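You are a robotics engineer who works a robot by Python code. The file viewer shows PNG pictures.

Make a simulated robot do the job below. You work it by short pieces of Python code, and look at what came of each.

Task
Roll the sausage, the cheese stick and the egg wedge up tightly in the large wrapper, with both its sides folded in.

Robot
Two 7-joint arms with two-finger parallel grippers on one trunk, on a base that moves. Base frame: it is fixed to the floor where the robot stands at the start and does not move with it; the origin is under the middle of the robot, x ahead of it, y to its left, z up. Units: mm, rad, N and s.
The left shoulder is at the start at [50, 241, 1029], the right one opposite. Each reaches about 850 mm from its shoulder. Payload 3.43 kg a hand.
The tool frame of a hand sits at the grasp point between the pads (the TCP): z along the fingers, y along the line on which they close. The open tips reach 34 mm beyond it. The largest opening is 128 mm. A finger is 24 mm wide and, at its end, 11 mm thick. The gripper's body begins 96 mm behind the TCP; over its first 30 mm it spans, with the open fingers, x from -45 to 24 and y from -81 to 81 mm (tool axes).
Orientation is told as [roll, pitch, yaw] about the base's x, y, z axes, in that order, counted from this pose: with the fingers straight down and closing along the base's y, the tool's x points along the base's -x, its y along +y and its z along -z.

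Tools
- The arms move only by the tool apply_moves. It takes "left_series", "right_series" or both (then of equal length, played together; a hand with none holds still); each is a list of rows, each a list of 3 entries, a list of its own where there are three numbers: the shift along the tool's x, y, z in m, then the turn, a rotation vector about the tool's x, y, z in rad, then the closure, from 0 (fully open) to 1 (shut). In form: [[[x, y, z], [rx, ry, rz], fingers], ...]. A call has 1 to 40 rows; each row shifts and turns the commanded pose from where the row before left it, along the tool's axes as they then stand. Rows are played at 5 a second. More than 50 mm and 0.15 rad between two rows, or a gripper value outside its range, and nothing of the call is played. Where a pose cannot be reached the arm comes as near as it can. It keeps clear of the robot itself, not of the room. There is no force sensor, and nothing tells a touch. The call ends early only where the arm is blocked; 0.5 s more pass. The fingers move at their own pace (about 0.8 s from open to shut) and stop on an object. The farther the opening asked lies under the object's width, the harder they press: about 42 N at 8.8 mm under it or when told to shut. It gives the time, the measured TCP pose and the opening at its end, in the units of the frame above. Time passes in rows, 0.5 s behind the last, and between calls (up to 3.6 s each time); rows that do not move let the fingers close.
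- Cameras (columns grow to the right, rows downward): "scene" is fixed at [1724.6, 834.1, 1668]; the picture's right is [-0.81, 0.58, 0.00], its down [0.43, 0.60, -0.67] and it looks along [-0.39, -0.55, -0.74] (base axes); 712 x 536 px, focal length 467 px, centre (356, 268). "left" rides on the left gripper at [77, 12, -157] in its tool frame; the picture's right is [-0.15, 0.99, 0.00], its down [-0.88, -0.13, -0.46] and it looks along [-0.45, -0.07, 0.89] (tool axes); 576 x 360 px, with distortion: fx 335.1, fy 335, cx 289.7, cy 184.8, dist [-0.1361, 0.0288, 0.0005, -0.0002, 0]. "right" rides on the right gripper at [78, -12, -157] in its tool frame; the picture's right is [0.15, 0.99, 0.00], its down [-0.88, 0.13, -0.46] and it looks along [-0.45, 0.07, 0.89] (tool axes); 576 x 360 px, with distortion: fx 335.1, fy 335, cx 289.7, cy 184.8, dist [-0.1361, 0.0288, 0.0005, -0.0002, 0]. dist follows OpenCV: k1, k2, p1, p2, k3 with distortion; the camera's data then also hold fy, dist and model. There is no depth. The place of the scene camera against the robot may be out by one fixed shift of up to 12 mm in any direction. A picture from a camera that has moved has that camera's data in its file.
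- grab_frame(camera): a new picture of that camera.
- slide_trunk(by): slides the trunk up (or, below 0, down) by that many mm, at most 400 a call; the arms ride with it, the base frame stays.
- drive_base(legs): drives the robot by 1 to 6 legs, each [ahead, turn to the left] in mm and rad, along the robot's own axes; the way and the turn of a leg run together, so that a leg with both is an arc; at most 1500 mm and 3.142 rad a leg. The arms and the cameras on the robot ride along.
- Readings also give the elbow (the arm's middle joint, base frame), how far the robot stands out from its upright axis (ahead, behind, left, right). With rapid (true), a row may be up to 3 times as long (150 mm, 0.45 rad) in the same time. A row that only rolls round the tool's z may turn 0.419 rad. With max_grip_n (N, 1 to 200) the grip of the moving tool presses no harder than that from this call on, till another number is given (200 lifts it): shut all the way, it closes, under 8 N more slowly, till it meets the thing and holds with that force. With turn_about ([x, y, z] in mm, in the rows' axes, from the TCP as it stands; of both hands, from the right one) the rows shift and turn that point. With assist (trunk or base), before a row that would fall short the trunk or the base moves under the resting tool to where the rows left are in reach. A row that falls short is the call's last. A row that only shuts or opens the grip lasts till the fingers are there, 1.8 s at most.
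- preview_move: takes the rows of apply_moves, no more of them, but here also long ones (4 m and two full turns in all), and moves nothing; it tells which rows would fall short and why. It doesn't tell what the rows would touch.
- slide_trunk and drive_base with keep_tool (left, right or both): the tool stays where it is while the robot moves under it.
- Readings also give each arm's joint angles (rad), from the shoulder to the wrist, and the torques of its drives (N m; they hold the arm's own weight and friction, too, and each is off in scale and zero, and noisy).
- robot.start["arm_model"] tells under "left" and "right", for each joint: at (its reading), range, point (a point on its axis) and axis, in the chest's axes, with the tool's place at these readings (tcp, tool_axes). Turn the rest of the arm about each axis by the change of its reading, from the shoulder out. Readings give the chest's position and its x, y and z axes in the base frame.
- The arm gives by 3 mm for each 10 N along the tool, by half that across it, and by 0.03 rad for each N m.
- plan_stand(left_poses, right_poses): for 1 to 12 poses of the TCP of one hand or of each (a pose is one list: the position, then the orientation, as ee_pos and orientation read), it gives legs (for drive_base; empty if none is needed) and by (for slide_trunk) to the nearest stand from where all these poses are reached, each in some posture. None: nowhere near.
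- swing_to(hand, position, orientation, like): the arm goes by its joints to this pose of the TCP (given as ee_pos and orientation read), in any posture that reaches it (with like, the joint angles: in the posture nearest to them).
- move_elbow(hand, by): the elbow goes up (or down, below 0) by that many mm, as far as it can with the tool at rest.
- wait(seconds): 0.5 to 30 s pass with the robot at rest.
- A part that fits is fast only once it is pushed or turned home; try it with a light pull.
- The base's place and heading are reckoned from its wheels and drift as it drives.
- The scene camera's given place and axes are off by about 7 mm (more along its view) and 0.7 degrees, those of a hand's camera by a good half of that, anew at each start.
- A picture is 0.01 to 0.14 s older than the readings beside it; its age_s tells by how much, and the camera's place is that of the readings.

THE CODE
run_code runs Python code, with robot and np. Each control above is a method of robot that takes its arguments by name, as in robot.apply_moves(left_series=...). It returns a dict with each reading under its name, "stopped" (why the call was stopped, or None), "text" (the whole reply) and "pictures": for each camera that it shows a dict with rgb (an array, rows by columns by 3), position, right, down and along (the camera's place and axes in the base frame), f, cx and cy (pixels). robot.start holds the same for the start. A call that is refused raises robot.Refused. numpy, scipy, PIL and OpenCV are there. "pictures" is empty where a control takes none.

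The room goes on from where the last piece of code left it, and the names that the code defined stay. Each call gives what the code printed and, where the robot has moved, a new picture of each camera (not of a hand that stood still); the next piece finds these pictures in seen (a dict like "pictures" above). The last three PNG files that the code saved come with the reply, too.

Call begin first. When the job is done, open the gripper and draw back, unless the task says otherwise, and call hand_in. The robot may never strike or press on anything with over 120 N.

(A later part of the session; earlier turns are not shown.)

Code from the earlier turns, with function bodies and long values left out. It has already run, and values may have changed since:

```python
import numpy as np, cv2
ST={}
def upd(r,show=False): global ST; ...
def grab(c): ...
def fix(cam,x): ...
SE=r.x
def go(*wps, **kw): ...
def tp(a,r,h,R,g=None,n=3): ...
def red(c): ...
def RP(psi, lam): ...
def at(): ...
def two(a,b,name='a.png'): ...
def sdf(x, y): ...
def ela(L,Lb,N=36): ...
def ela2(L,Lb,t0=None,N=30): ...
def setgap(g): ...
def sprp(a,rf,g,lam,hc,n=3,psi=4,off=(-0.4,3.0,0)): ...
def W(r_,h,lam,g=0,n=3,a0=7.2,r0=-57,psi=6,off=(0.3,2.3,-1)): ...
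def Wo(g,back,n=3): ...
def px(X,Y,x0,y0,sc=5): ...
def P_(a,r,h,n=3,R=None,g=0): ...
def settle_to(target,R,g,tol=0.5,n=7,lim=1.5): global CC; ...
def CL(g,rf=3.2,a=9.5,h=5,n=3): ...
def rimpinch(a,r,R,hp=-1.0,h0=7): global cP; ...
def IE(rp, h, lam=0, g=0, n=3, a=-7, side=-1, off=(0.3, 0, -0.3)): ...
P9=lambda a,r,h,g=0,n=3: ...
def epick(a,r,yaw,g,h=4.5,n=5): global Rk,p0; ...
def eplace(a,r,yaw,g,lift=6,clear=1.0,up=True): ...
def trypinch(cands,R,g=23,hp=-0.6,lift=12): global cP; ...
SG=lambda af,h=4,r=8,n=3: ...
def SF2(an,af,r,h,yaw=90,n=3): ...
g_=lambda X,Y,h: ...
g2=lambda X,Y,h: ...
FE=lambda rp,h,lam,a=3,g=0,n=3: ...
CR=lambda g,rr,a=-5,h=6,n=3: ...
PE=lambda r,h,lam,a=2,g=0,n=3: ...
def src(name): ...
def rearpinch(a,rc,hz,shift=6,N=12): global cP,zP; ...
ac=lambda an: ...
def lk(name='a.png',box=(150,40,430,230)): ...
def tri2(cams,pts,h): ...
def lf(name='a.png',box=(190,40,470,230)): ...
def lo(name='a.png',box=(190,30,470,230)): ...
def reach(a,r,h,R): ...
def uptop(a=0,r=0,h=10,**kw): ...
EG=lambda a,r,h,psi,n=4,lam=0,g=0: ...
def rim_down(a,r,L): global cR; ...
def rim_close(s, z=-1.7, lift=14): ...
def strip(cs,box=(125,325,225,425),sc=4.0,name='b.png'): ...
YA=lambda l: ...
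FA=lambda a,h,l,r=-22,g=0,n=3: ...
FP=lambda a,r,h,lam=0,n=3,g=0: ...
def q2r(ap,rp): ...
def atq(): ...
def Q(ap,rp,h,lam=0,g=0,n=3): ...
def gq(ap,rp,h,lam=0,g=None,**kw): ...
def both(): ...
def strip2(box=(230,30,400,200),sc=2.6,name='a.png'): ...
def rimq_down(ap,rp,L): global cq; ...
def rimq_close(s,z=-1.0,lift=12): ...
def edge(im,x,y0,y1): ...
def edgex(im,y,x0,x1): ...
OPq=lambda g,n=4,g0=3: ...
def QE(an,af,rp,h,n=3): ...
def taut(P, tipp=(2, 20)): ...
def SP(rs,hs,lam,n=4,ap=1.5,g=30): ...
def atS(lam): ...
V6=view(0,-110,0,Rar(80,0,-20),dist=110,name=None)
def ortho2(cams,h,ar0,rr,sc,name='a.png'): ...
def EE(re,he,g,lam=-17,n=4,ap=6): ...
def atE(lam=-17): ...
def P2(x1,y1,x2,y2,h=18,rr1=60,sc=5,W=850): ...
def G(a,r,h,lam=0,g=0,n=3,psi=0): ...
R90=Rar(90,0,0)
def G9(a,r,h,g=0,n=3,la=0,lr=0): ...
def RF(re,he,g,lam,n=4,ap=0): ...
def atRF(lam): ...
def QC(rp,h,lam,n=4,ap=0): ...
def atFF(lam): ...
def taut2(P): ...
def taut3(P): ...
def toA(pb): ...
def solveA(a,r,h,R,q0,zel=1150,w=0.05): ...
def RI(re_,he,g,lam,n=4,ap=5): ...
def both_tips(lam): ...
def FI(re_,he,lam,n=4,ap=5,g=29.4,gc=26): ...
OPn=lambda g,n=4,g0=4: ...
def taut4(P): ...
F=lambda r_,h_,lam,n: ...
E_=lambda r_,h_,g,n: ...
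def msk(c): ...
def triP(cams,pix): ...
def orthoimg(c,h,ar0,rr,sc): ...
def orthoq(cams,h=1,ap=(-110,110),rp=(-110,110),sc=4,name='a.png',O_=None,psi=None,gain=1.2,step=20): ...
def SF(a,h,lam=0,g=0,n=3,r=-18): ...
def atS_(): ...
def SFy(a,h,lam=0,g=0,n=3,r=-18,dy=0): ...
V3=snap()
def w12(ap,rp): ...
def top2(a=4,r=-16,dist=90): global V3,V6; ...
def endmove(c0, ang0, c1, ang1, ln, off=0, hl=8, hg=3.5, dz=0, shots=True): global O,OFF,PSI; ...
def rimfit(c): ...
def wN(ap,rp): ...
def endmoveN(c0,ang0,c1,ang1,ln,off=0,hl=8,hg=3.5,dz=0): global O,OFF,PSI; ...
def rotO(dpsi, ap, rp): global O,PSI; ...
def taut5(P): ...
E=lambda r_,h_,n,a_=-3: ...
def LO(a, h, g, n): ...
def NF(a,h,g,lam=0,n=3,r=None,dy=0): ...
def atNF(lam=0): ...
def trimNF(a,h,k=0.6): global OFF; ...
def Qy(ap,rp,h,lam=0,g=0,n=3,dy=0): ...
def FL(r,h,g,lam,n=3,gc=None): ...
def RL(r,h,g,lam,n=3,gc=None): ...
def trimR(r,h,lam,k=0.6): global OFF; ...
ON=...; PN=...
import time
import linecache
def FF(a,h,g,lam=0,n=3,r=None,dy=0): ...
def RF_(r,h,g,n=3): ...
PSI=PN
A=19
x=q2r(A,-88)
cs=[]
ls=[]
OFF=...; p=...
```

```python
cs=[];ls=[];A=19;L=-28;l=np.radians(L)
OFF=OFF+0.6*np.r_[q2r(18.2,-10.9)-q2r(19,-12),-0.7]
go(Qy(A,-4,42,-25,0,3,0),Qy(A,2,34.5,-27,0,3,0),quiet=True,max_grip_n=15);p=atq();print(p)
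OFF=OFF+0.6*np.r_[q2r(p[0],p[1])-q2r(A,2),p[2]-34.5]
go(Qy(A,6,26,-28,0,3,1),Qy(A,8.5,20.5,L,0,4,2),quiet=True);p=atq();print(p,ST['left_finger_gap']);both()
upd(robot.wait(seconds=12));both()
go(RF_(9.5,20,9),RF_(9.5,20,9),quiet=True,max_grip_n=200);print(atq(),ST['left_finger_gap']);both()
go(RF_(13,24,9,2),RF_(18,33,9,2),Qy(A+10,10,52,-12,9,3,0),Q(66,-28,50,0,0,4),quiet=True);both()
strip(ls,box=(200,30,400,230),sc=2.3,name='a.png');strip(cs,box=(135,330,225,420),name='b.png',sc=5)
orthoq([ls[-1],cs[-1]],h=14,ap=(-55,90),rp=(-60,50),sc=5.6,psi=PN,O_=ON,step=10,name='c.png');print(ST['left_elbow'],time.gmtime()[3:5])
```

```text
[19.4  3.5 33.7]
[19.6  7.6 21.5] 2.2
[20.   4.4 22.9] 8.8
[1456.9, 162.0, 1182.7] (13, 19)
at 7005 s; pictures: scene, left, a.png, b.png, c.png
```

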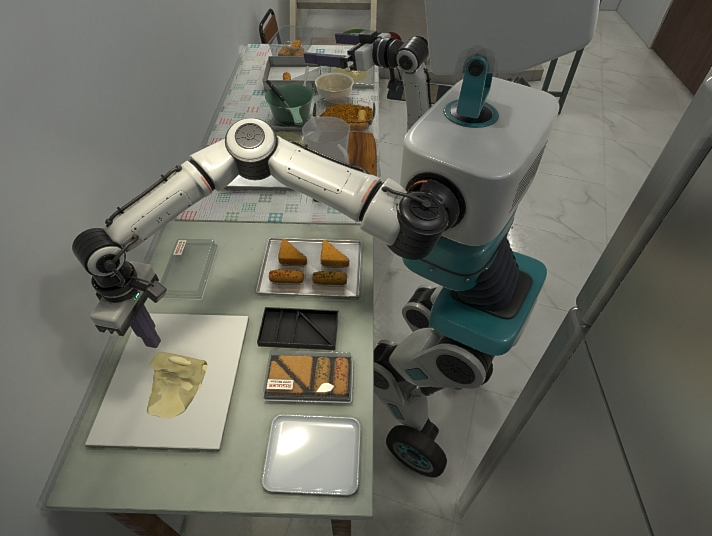

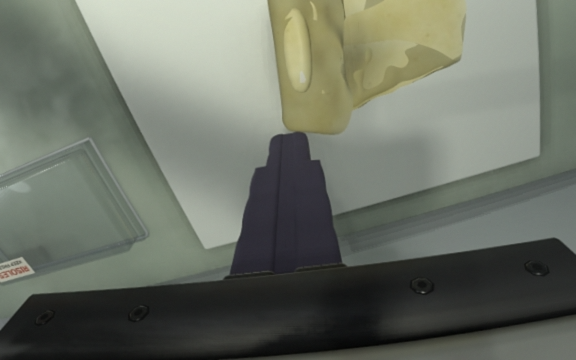

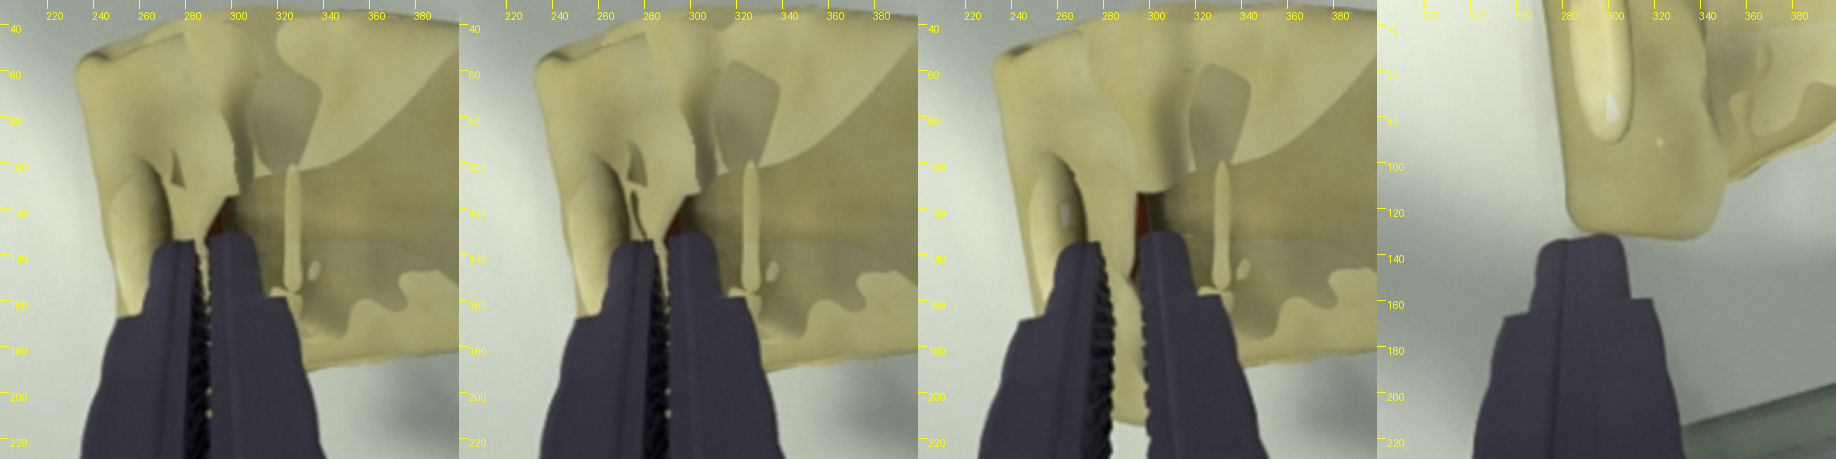

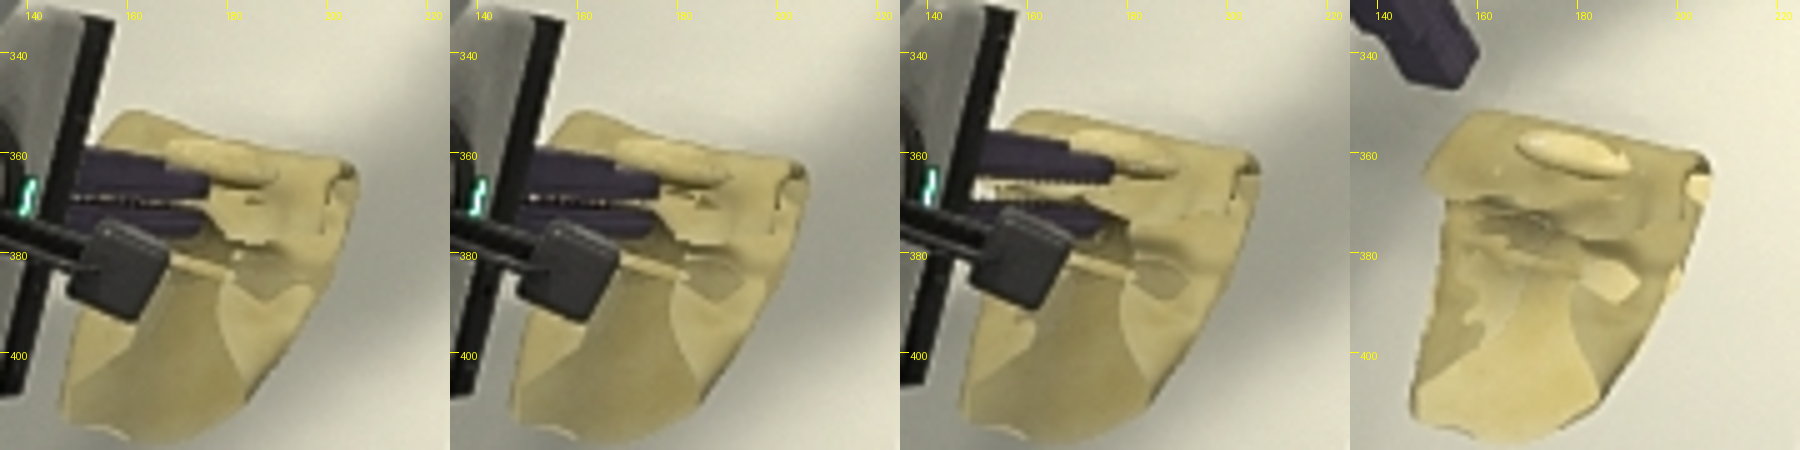

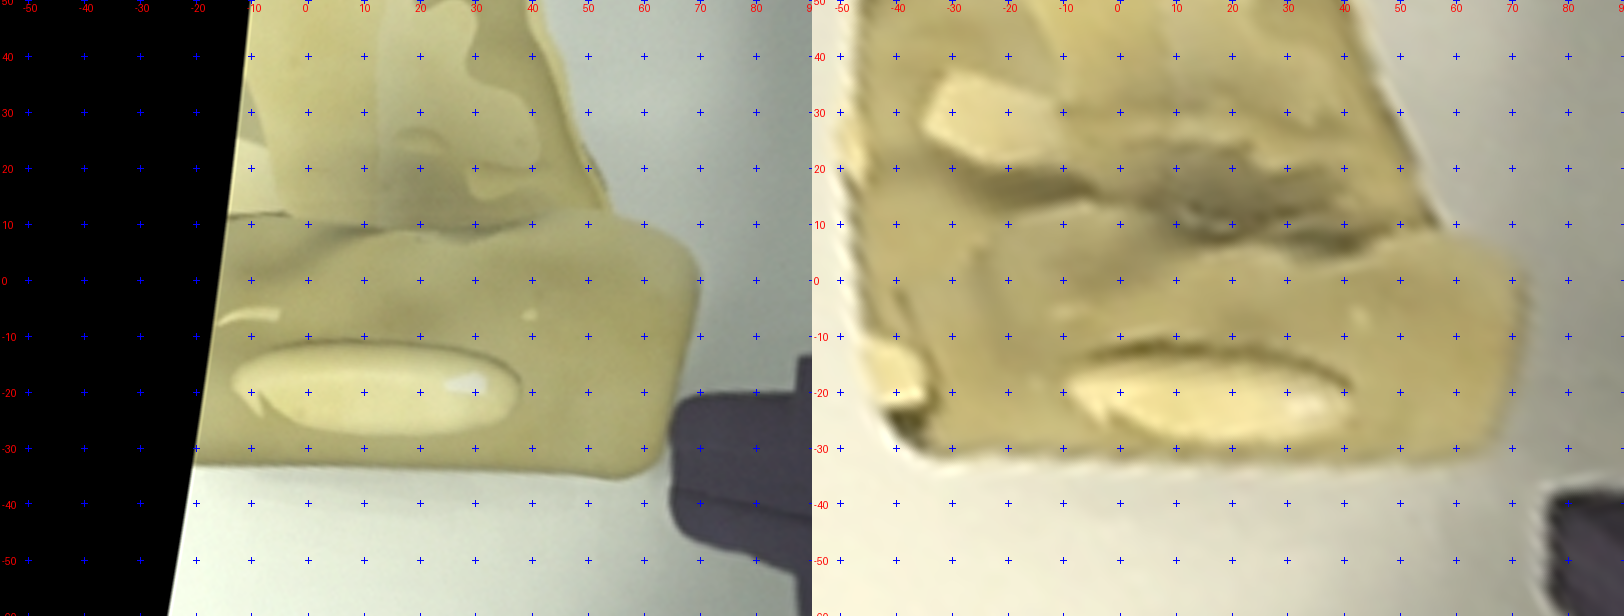

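```python
A=12
go(Q(A,60,58,-3,24,6),Q(A,97,45,-3,24,3),quiet=True,max_grip_n=200);setgap(23)
gq(A,98,22,-3,23,n=3,it=1);gq(A,98,11,-3,23,n=3,it=2)
cs=[];ls=[];both()
strip(ls,box=(100,20,400,250),sc=3.2,name='a.png')
orthoq([ls[0],cs[0]],h=3,ap=(-55,80),rp=(-55,115),sc=5.2,psi=PN,O_=ON,step=10,name='b.png');print(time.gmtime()[3:5])
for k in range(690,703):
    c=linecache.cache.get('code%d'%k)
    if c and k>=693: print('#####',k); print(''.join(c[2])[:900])
print(src('RI'),src('FI'))
```

```text
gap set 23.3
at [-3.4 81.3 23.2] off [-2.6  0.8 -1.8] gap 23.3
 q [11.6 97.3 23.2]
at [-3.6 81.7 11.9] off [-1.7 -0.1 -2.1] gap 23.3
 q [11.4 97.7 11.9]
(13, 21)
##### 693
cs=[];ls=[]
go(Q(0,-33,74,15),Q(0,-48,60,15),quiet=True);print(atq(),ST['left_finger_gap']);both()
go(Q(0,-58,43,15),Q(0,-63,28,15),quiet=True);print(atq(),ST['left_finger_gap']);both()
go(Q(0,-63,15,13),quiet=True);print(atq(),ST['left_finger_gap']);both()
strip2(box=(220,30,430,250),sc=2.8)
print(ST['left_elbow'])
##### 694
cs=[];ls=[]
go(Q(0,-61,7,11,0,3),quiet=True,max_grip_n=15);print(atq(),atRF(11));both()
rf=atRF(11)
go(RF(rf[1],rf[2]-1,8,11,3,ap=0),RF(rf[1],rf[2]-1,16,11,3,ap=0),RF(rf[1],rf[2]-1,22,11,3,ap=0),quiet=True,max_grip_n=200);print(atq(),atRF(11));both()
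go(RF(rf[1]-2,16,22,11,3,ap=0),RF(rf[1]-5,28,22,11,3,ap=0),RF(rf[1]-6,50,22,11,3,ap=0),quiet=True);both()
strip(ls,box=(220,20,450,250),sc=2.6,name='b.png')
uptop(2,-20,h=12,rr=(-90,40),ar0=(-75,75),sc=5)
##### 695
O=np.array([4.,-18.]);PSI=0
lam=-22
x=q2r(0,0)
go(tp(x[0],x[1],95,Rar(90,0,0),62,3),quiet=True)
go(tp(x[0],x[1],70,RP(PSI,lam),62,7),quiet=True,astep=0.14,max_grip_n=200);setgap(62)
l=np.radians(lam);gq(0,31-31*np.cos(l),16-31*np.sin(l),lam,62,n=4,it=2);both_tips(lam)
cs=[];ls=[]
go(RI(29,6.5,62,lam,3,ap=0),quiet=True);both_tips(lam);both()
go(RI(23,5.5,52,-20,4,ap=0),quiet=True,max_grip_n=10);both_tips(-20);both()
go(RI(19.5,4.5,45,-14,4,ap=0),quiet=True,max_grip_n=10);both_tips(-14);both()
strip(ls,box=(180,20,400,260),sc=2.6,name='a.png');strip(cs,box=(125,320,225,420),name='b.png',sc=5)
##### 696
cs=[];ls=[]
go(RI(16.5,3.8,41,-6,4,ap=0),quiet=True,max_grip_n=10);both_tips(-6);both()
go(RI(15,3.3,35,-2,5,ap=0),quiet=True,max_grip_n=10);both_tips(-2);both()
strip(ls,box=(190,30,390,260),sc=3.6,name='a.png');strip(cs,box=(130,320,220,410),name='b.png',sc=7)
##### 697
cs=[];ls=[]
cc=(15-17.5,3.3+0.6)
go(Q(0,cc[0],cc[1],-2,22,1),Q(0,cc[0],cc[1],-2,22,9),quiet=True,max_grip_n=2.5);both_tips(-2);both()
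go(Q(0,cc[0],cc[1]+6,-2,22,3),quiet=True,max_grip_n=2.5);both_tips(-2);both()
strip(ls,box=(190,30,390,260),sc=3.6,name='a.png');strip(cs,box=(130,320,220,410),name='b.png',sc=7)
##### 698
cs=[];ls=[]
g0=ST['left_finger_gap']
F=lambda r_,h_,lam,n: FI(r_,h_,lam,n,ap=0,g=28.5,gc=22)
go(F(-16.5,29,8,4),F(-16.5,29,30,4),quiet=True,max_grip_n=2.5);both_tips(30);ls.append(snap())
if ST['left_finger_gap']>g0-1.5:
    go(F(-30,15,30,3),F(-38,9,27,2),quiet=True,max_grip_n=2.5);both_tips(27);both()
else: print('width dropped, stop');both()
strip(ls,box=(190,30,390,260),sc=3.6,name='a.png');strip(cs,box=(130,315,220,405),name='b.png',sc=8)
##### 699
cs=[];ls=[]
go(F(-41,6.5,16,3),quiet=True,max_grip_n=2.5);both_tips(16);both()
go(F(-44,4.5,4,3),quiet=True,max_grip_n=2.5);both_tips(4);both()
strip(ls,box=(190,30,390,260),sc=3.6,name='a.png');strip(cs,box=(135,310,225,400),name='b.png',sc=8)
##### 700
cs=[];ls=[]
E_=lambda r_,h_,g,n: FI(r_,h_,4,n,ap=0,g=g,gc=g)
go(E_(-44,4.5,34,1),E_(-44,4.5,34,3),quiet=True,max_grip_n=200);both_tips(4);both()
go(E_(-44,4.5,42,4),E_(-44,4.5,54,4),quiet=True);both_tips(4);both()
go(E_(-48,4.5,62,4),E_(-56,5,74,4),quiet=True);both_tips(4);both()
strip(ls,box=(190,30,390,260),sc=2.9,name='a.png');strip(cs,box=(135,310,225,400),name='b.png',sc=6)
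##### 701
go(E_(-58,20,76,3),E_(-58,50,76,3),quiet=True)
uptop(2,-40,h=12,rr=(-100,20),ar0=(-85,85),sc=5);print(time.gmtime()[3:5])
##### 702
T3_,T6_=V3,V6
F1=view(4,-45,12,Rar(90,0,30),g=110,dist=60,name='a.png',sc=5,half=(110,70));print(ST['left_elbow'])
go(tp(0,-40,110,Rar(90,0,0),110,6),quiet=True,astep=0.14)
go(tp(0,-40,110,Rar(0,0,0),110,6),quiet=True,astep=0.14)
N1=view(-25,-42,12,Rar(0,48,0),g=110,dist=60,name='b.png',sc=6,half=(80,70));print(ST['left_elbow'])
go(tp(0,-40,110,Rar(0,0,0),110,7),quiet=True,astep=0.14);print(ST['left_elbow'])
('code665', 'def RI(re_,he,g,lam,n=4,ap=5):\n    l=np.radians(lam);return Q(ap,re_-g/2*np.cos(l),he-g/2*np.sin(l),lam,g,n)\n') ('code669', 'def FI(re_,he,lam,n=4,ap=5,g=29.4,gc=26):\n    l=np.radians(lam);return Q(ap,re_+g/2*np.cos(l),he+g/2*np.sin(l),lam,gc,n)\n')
at 7011 s; pictures: scene, left, a.png, b.png
```

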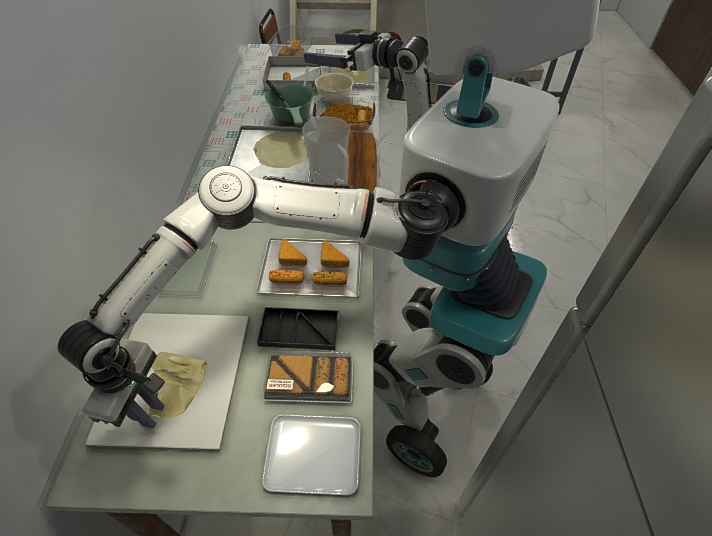

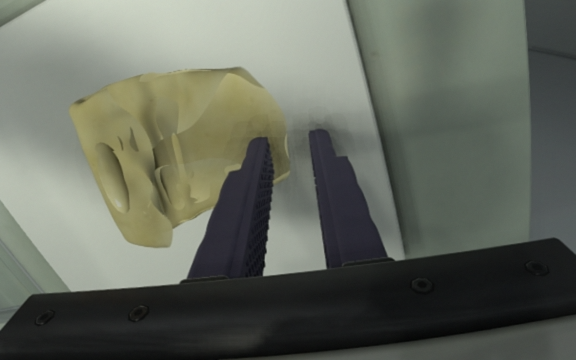

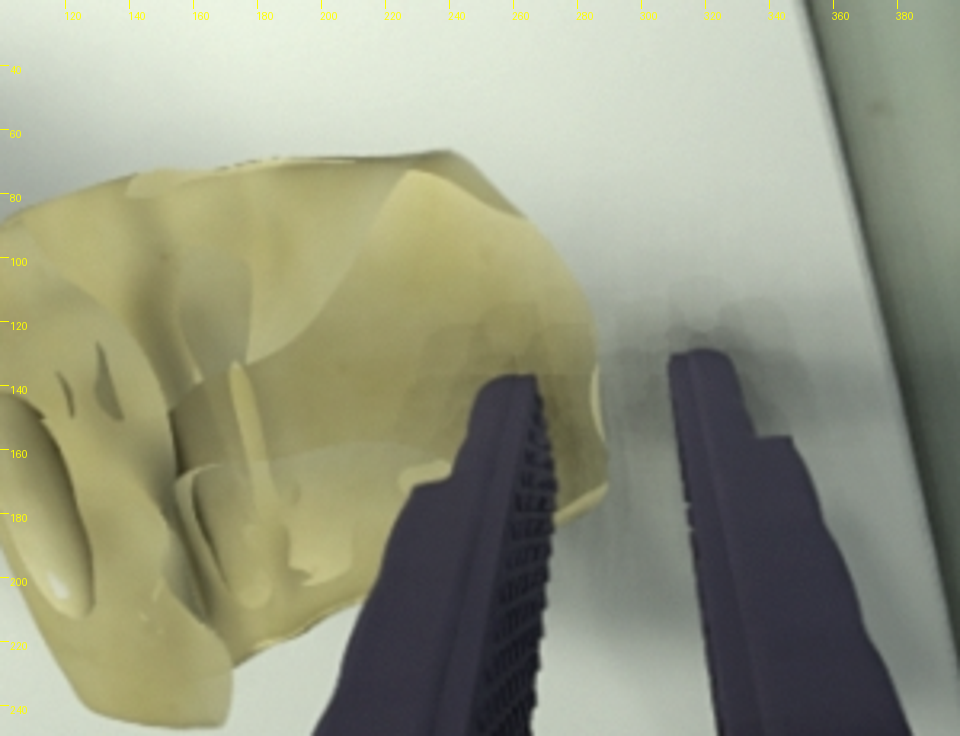

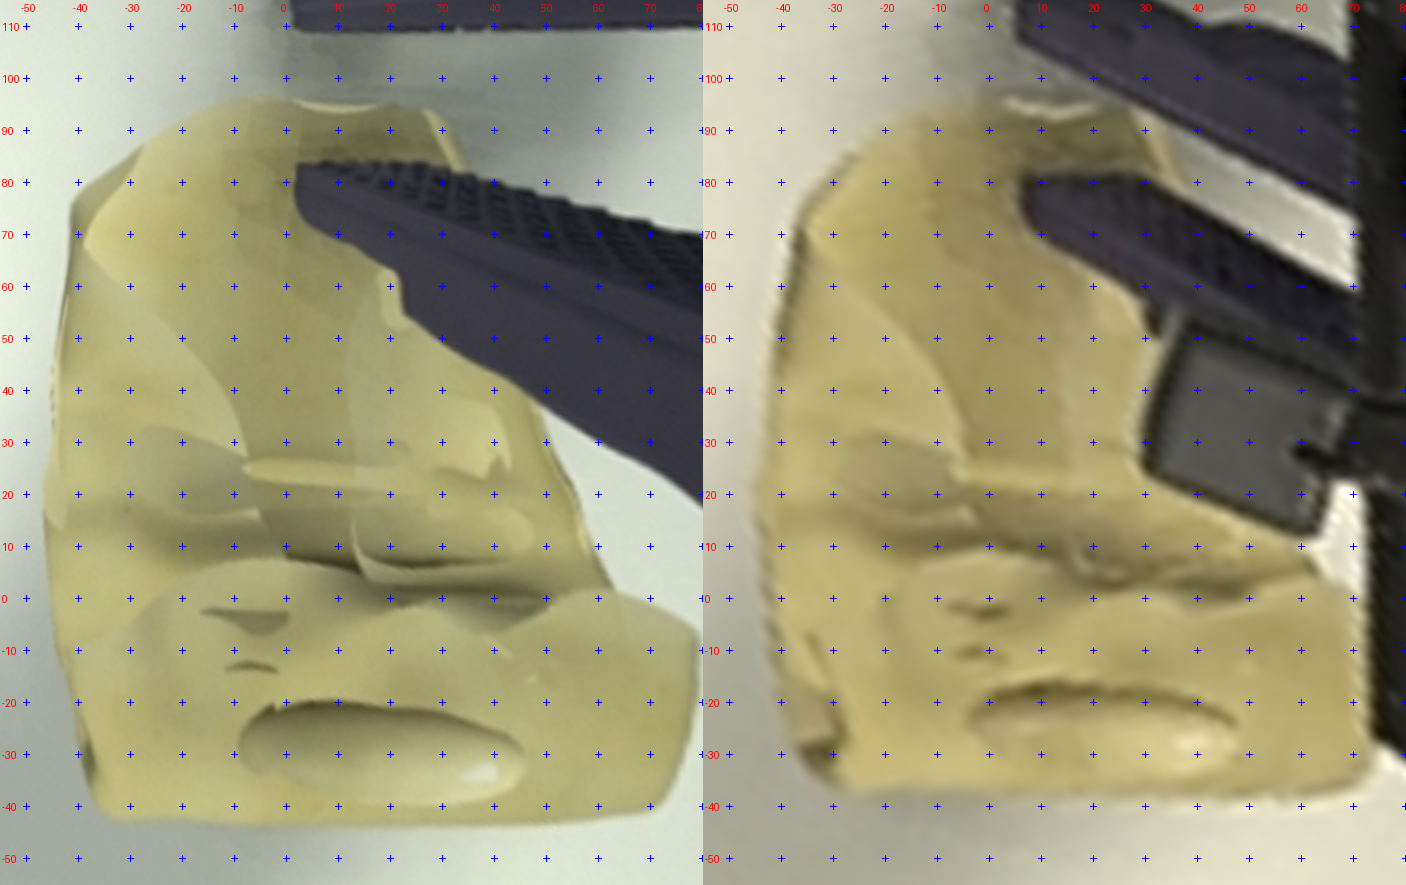

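```python
cs=[];ls=[];A=11
OFF=OFF+0.6*np.r_[-0.6,-0.3,0.9]
go(Q(A,99.5,2.0,-3,23,3),quiet=True);p=atq();print(p)
dz=np.clip(p[2]-2.0,-1,1.5)
go(Q(A,94.5,1.6-dz,-3,13,2),Q(A,91,1.3-dz,-2,6,2),Q(A,88.5,1.1-dz,-2,0,2),Q(A,88.5,1.1-dz,-2,0,3),quiet=True,max_grip_n=15);print(atq(),ST['left_finger_gap']);both()
if ST['left_finger_gap']>1:
    go(Q(A,85,14,0,0,2),Q(A,79,34,3,0,2),Q(A+1,68,55,6,0,2),Q(A+2,52,70,9,0,2),Q(A+3,32,80,12,0,2),quiet=True);p=atq();print(p,ST['left_finger_gap']);both()
    OFF=OFF+0.6*np.r_[q2r(p[0],p[1])-q2r(A+3,32),p[2]-80]
    go(Q(A+4,10,84,14,0,2),Q(A+5,-10,82.5,15,0,2),quiet=True);p=atq();print(p,ST['left_finger_gap']);both()
strip(ls,box=(100,20,400,260),sc=2,name='a.png');strip(cs,box=(125,320,235,425),name='b.png',sc=5.4)
orthoq(ls[1:],h=16,ap=(-55,85),rp=(-65,55),sc=5,psi=PN,O_=ON,step=10,name='c.png')
```

```text
[ 10.8 101.7  -0.1]
[12.5 88.9  2.8] 1.6
[14.1 33.3 79.5] 1.6
[13.9 -9.  83.2] 1.6
at 7017 s; pictures: scene, left, a.png, b.png, c.png
```

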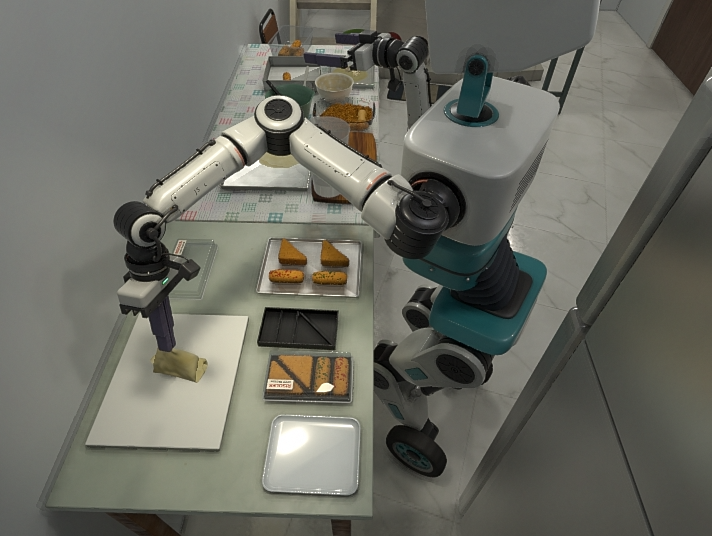

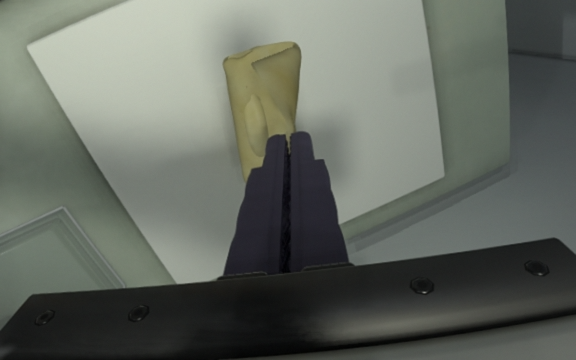

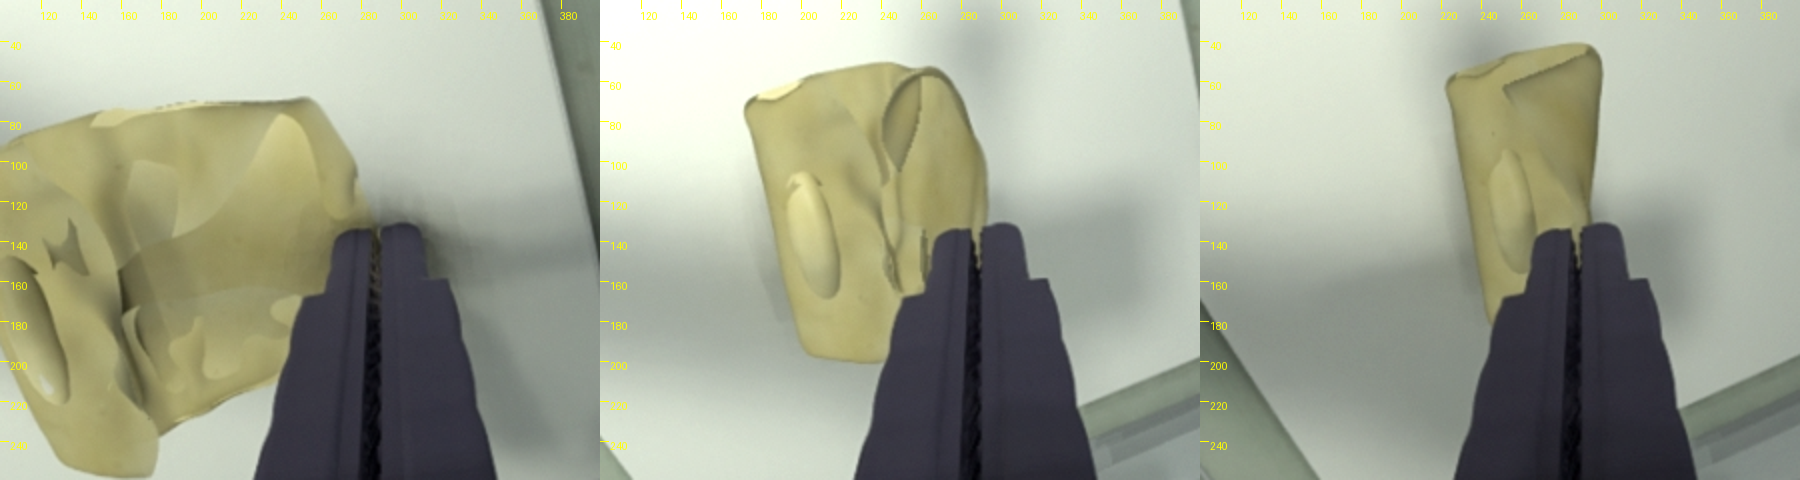

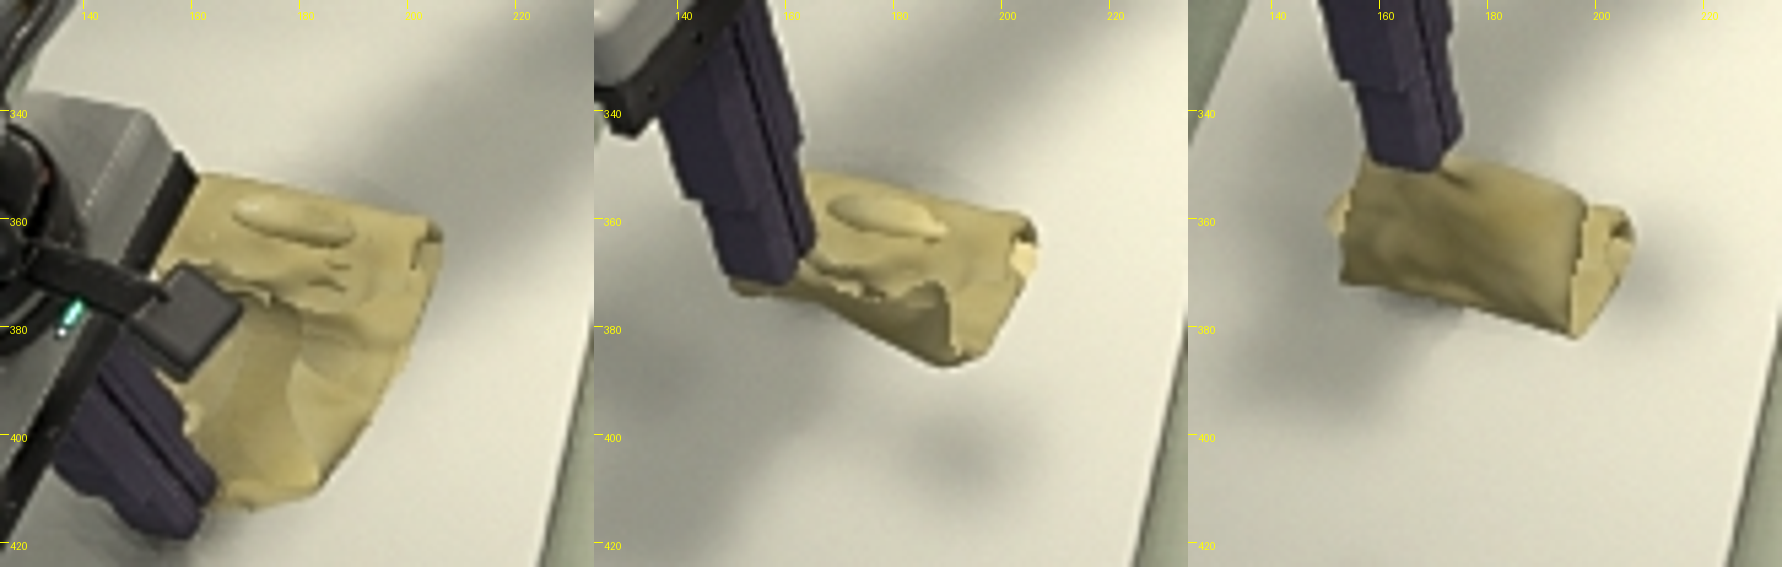

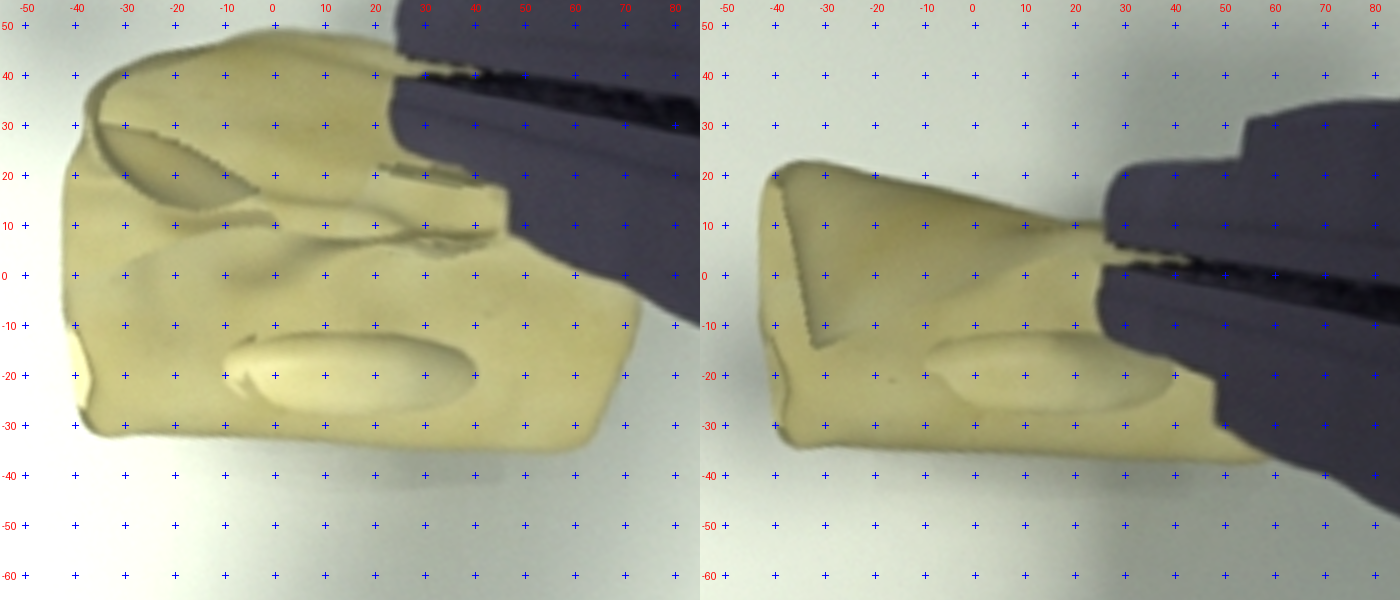

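```python
cs=[];ls=[]
OFF=OFF+0.6*np.r_[q2r(13.9,-9)-q2r(16,-10),0.7]
go(Qy(17,-30,74.5,15,0,3,3),Qy(18,-46,61,15,0,3,5),quiet=True,max_grip_n=15);p=atq();print(p,ST['left_finger_gap']);both()
OFF=OFF+0.6*np.r_[q2r(p[0],p[1])-q2r(18,-46),p[2]-61]
go(Qy(18,-57,44,15,0,3,5),Qy(18,-62,28,15,0,3,5),quiet=True);p=atq();print(p,ST['left_finger_gap']);both()
OFF=OFF+0.6*np.r_[q2r(p[0],p[1])-q2r(18,-62),p[2]-28]
go(Qy(18,-62,15,13,0,3,4),quiet=True);p=atq();print(p,ST['left_finger_gap']);both()
strip(ls,box=(220,20,440,260),sc=2.7,name='a.png');strip(cs,box=(130,315,230,405),name='b.png',sc=6)
orthoq(ls,h=14,ap=(-55,85),rp=(-85,35),sc=4.5,psi=PN,O_=ON,step=10,name='c.png');print(ST['left_elbow'])
```

```text
[ 19.6 -46.6  60.6] 1.6
[ 18.3 -63.1  28.2] 1.6
[ 19.  -60.8  14.3] 1.6
[1363.8, 116.0, 1147.3]
at 7022 s; pictures: scene, left, a.png, b.png, c.png
```

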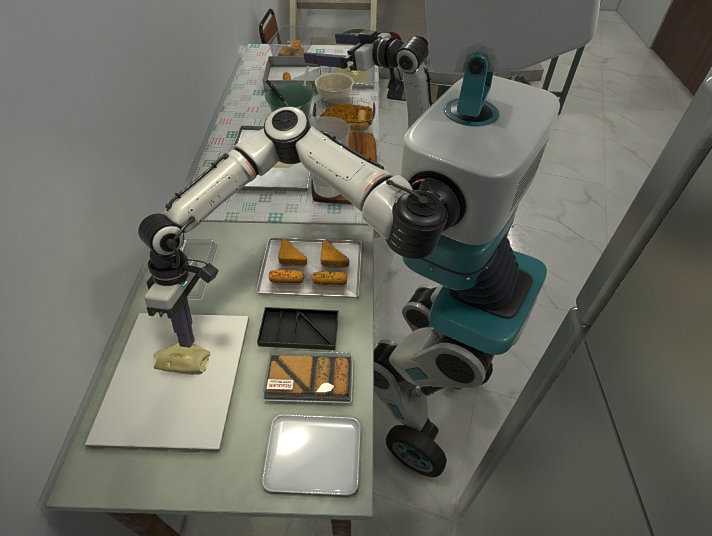

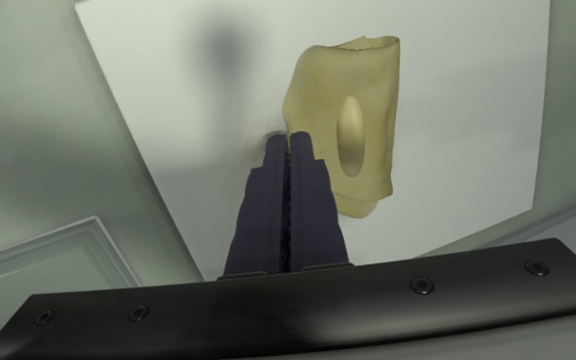

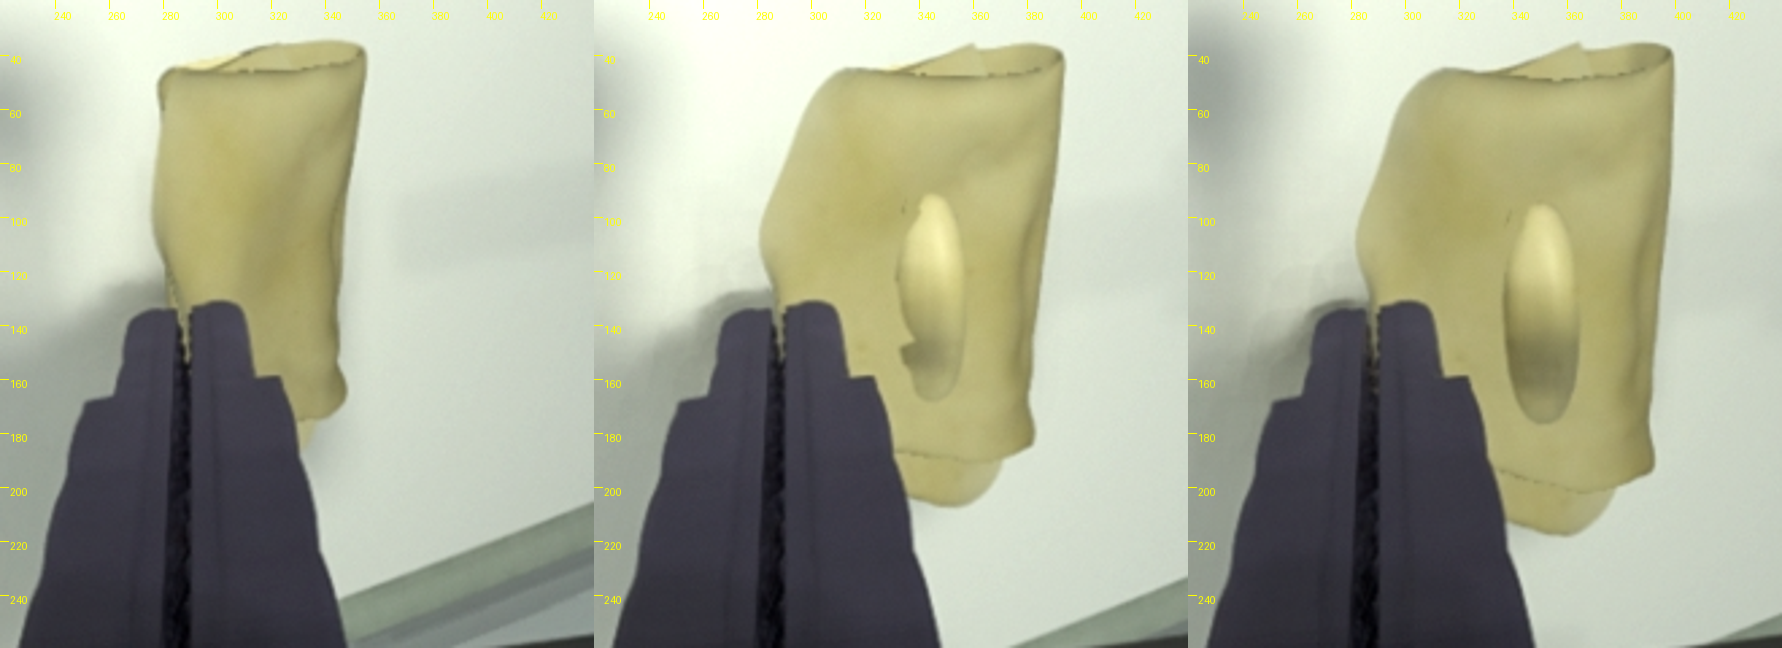

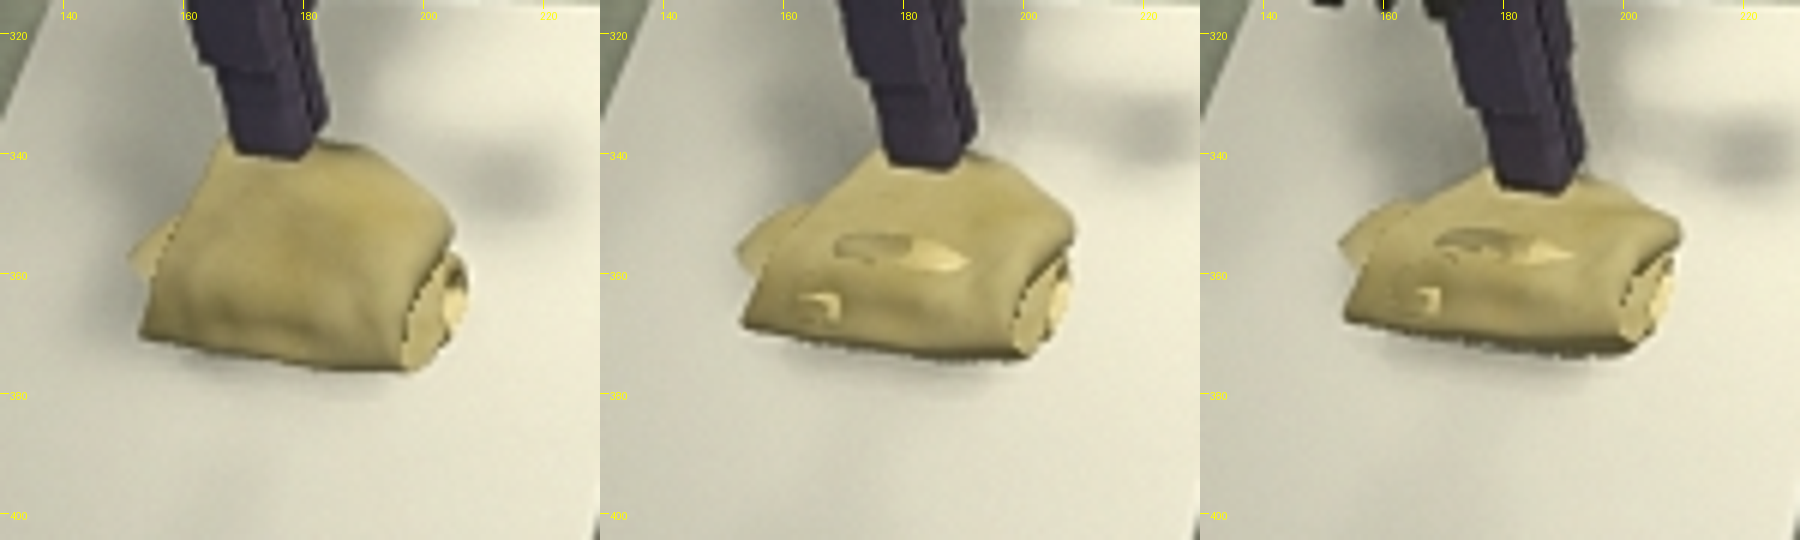

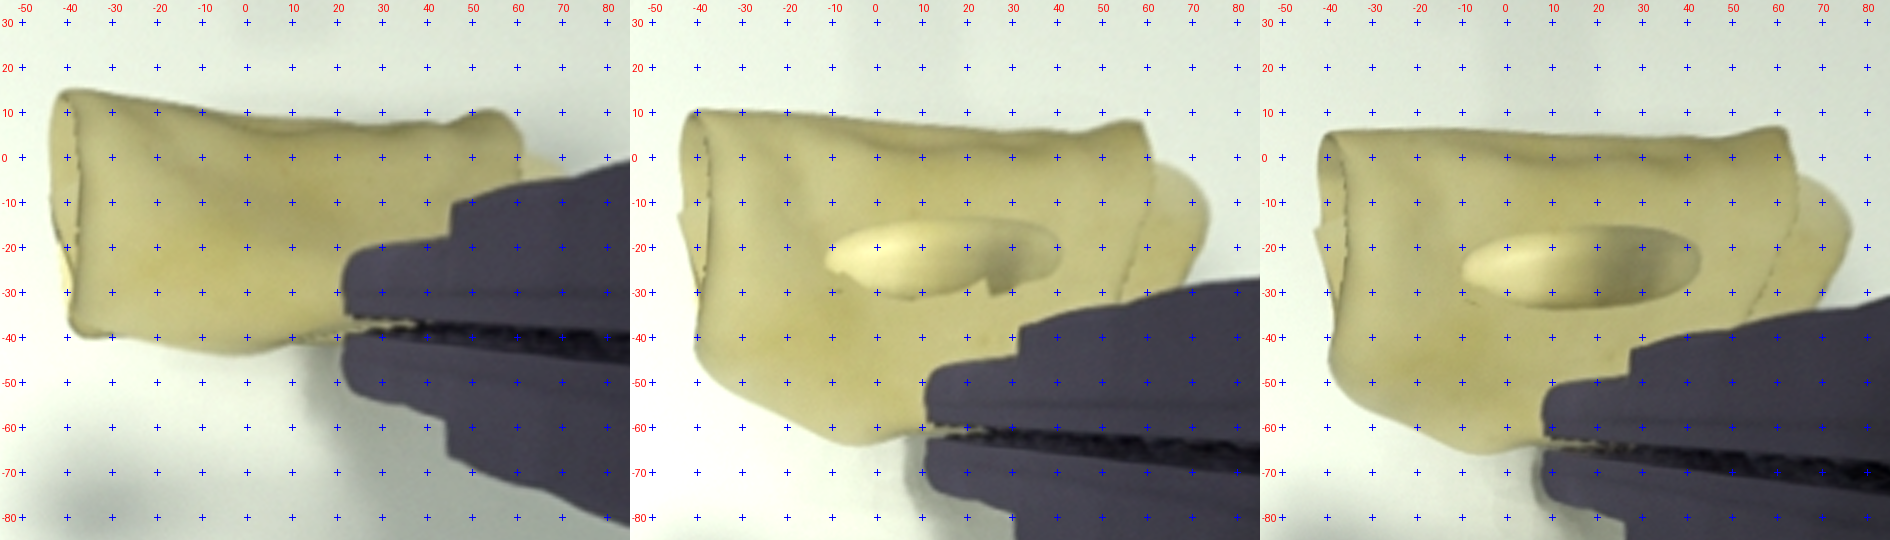

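```python
cs=[];ls=[];A=18
OFF=OFF+0.6*np.r_[q2r(19,-60.8)-q2r(18,-62),-0.7]
go(Qy(A,-60.5,6.5,11,0,3,3),quiet=True,max_grip_n=15);print(atq());upd(robot.wait(seconds=20));both()
l=np.radians(11)
def RG(r,h,g,n=3): return Qy(A,r-g/2*np.cos(l),h-g/2*np.sin(l),11,g,n,3)
go(RG(-60,6.5,8),RG(-60,6.5,16),RG(-60,7,20),quiet=True,max_grip_n=200);print(atq());both()
go(RG(-62,16,20),RG(-65,28,20),RG(-66,52,20),quiet=True);both()
strip(ls,box=(220,20,450,250),sc=2.6,name='c.png')
go(tp(*wN(15,-30),85,RP(PN,0),40,4),quiet=True,astep=0.14)
go(tp(*wN(15,-20),85,RP(PN+90,0),60,8),quiet=True,astep=0.14)
top2(-2,-38);orthoq([V3,V6,fix(grab('scene'),SE)],h=12,ap=(-55,85),rp=(-85,25),sc=4.6,psi=PN,O_=ON,step=10);print(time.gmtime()[3:5])
```

```text
[ 18.8 -60.6   7.3]
[ 18.1 -69.5   6.1]
(13, 25)
at 7058 s; pictures: scene, left, c.png, a.png
```

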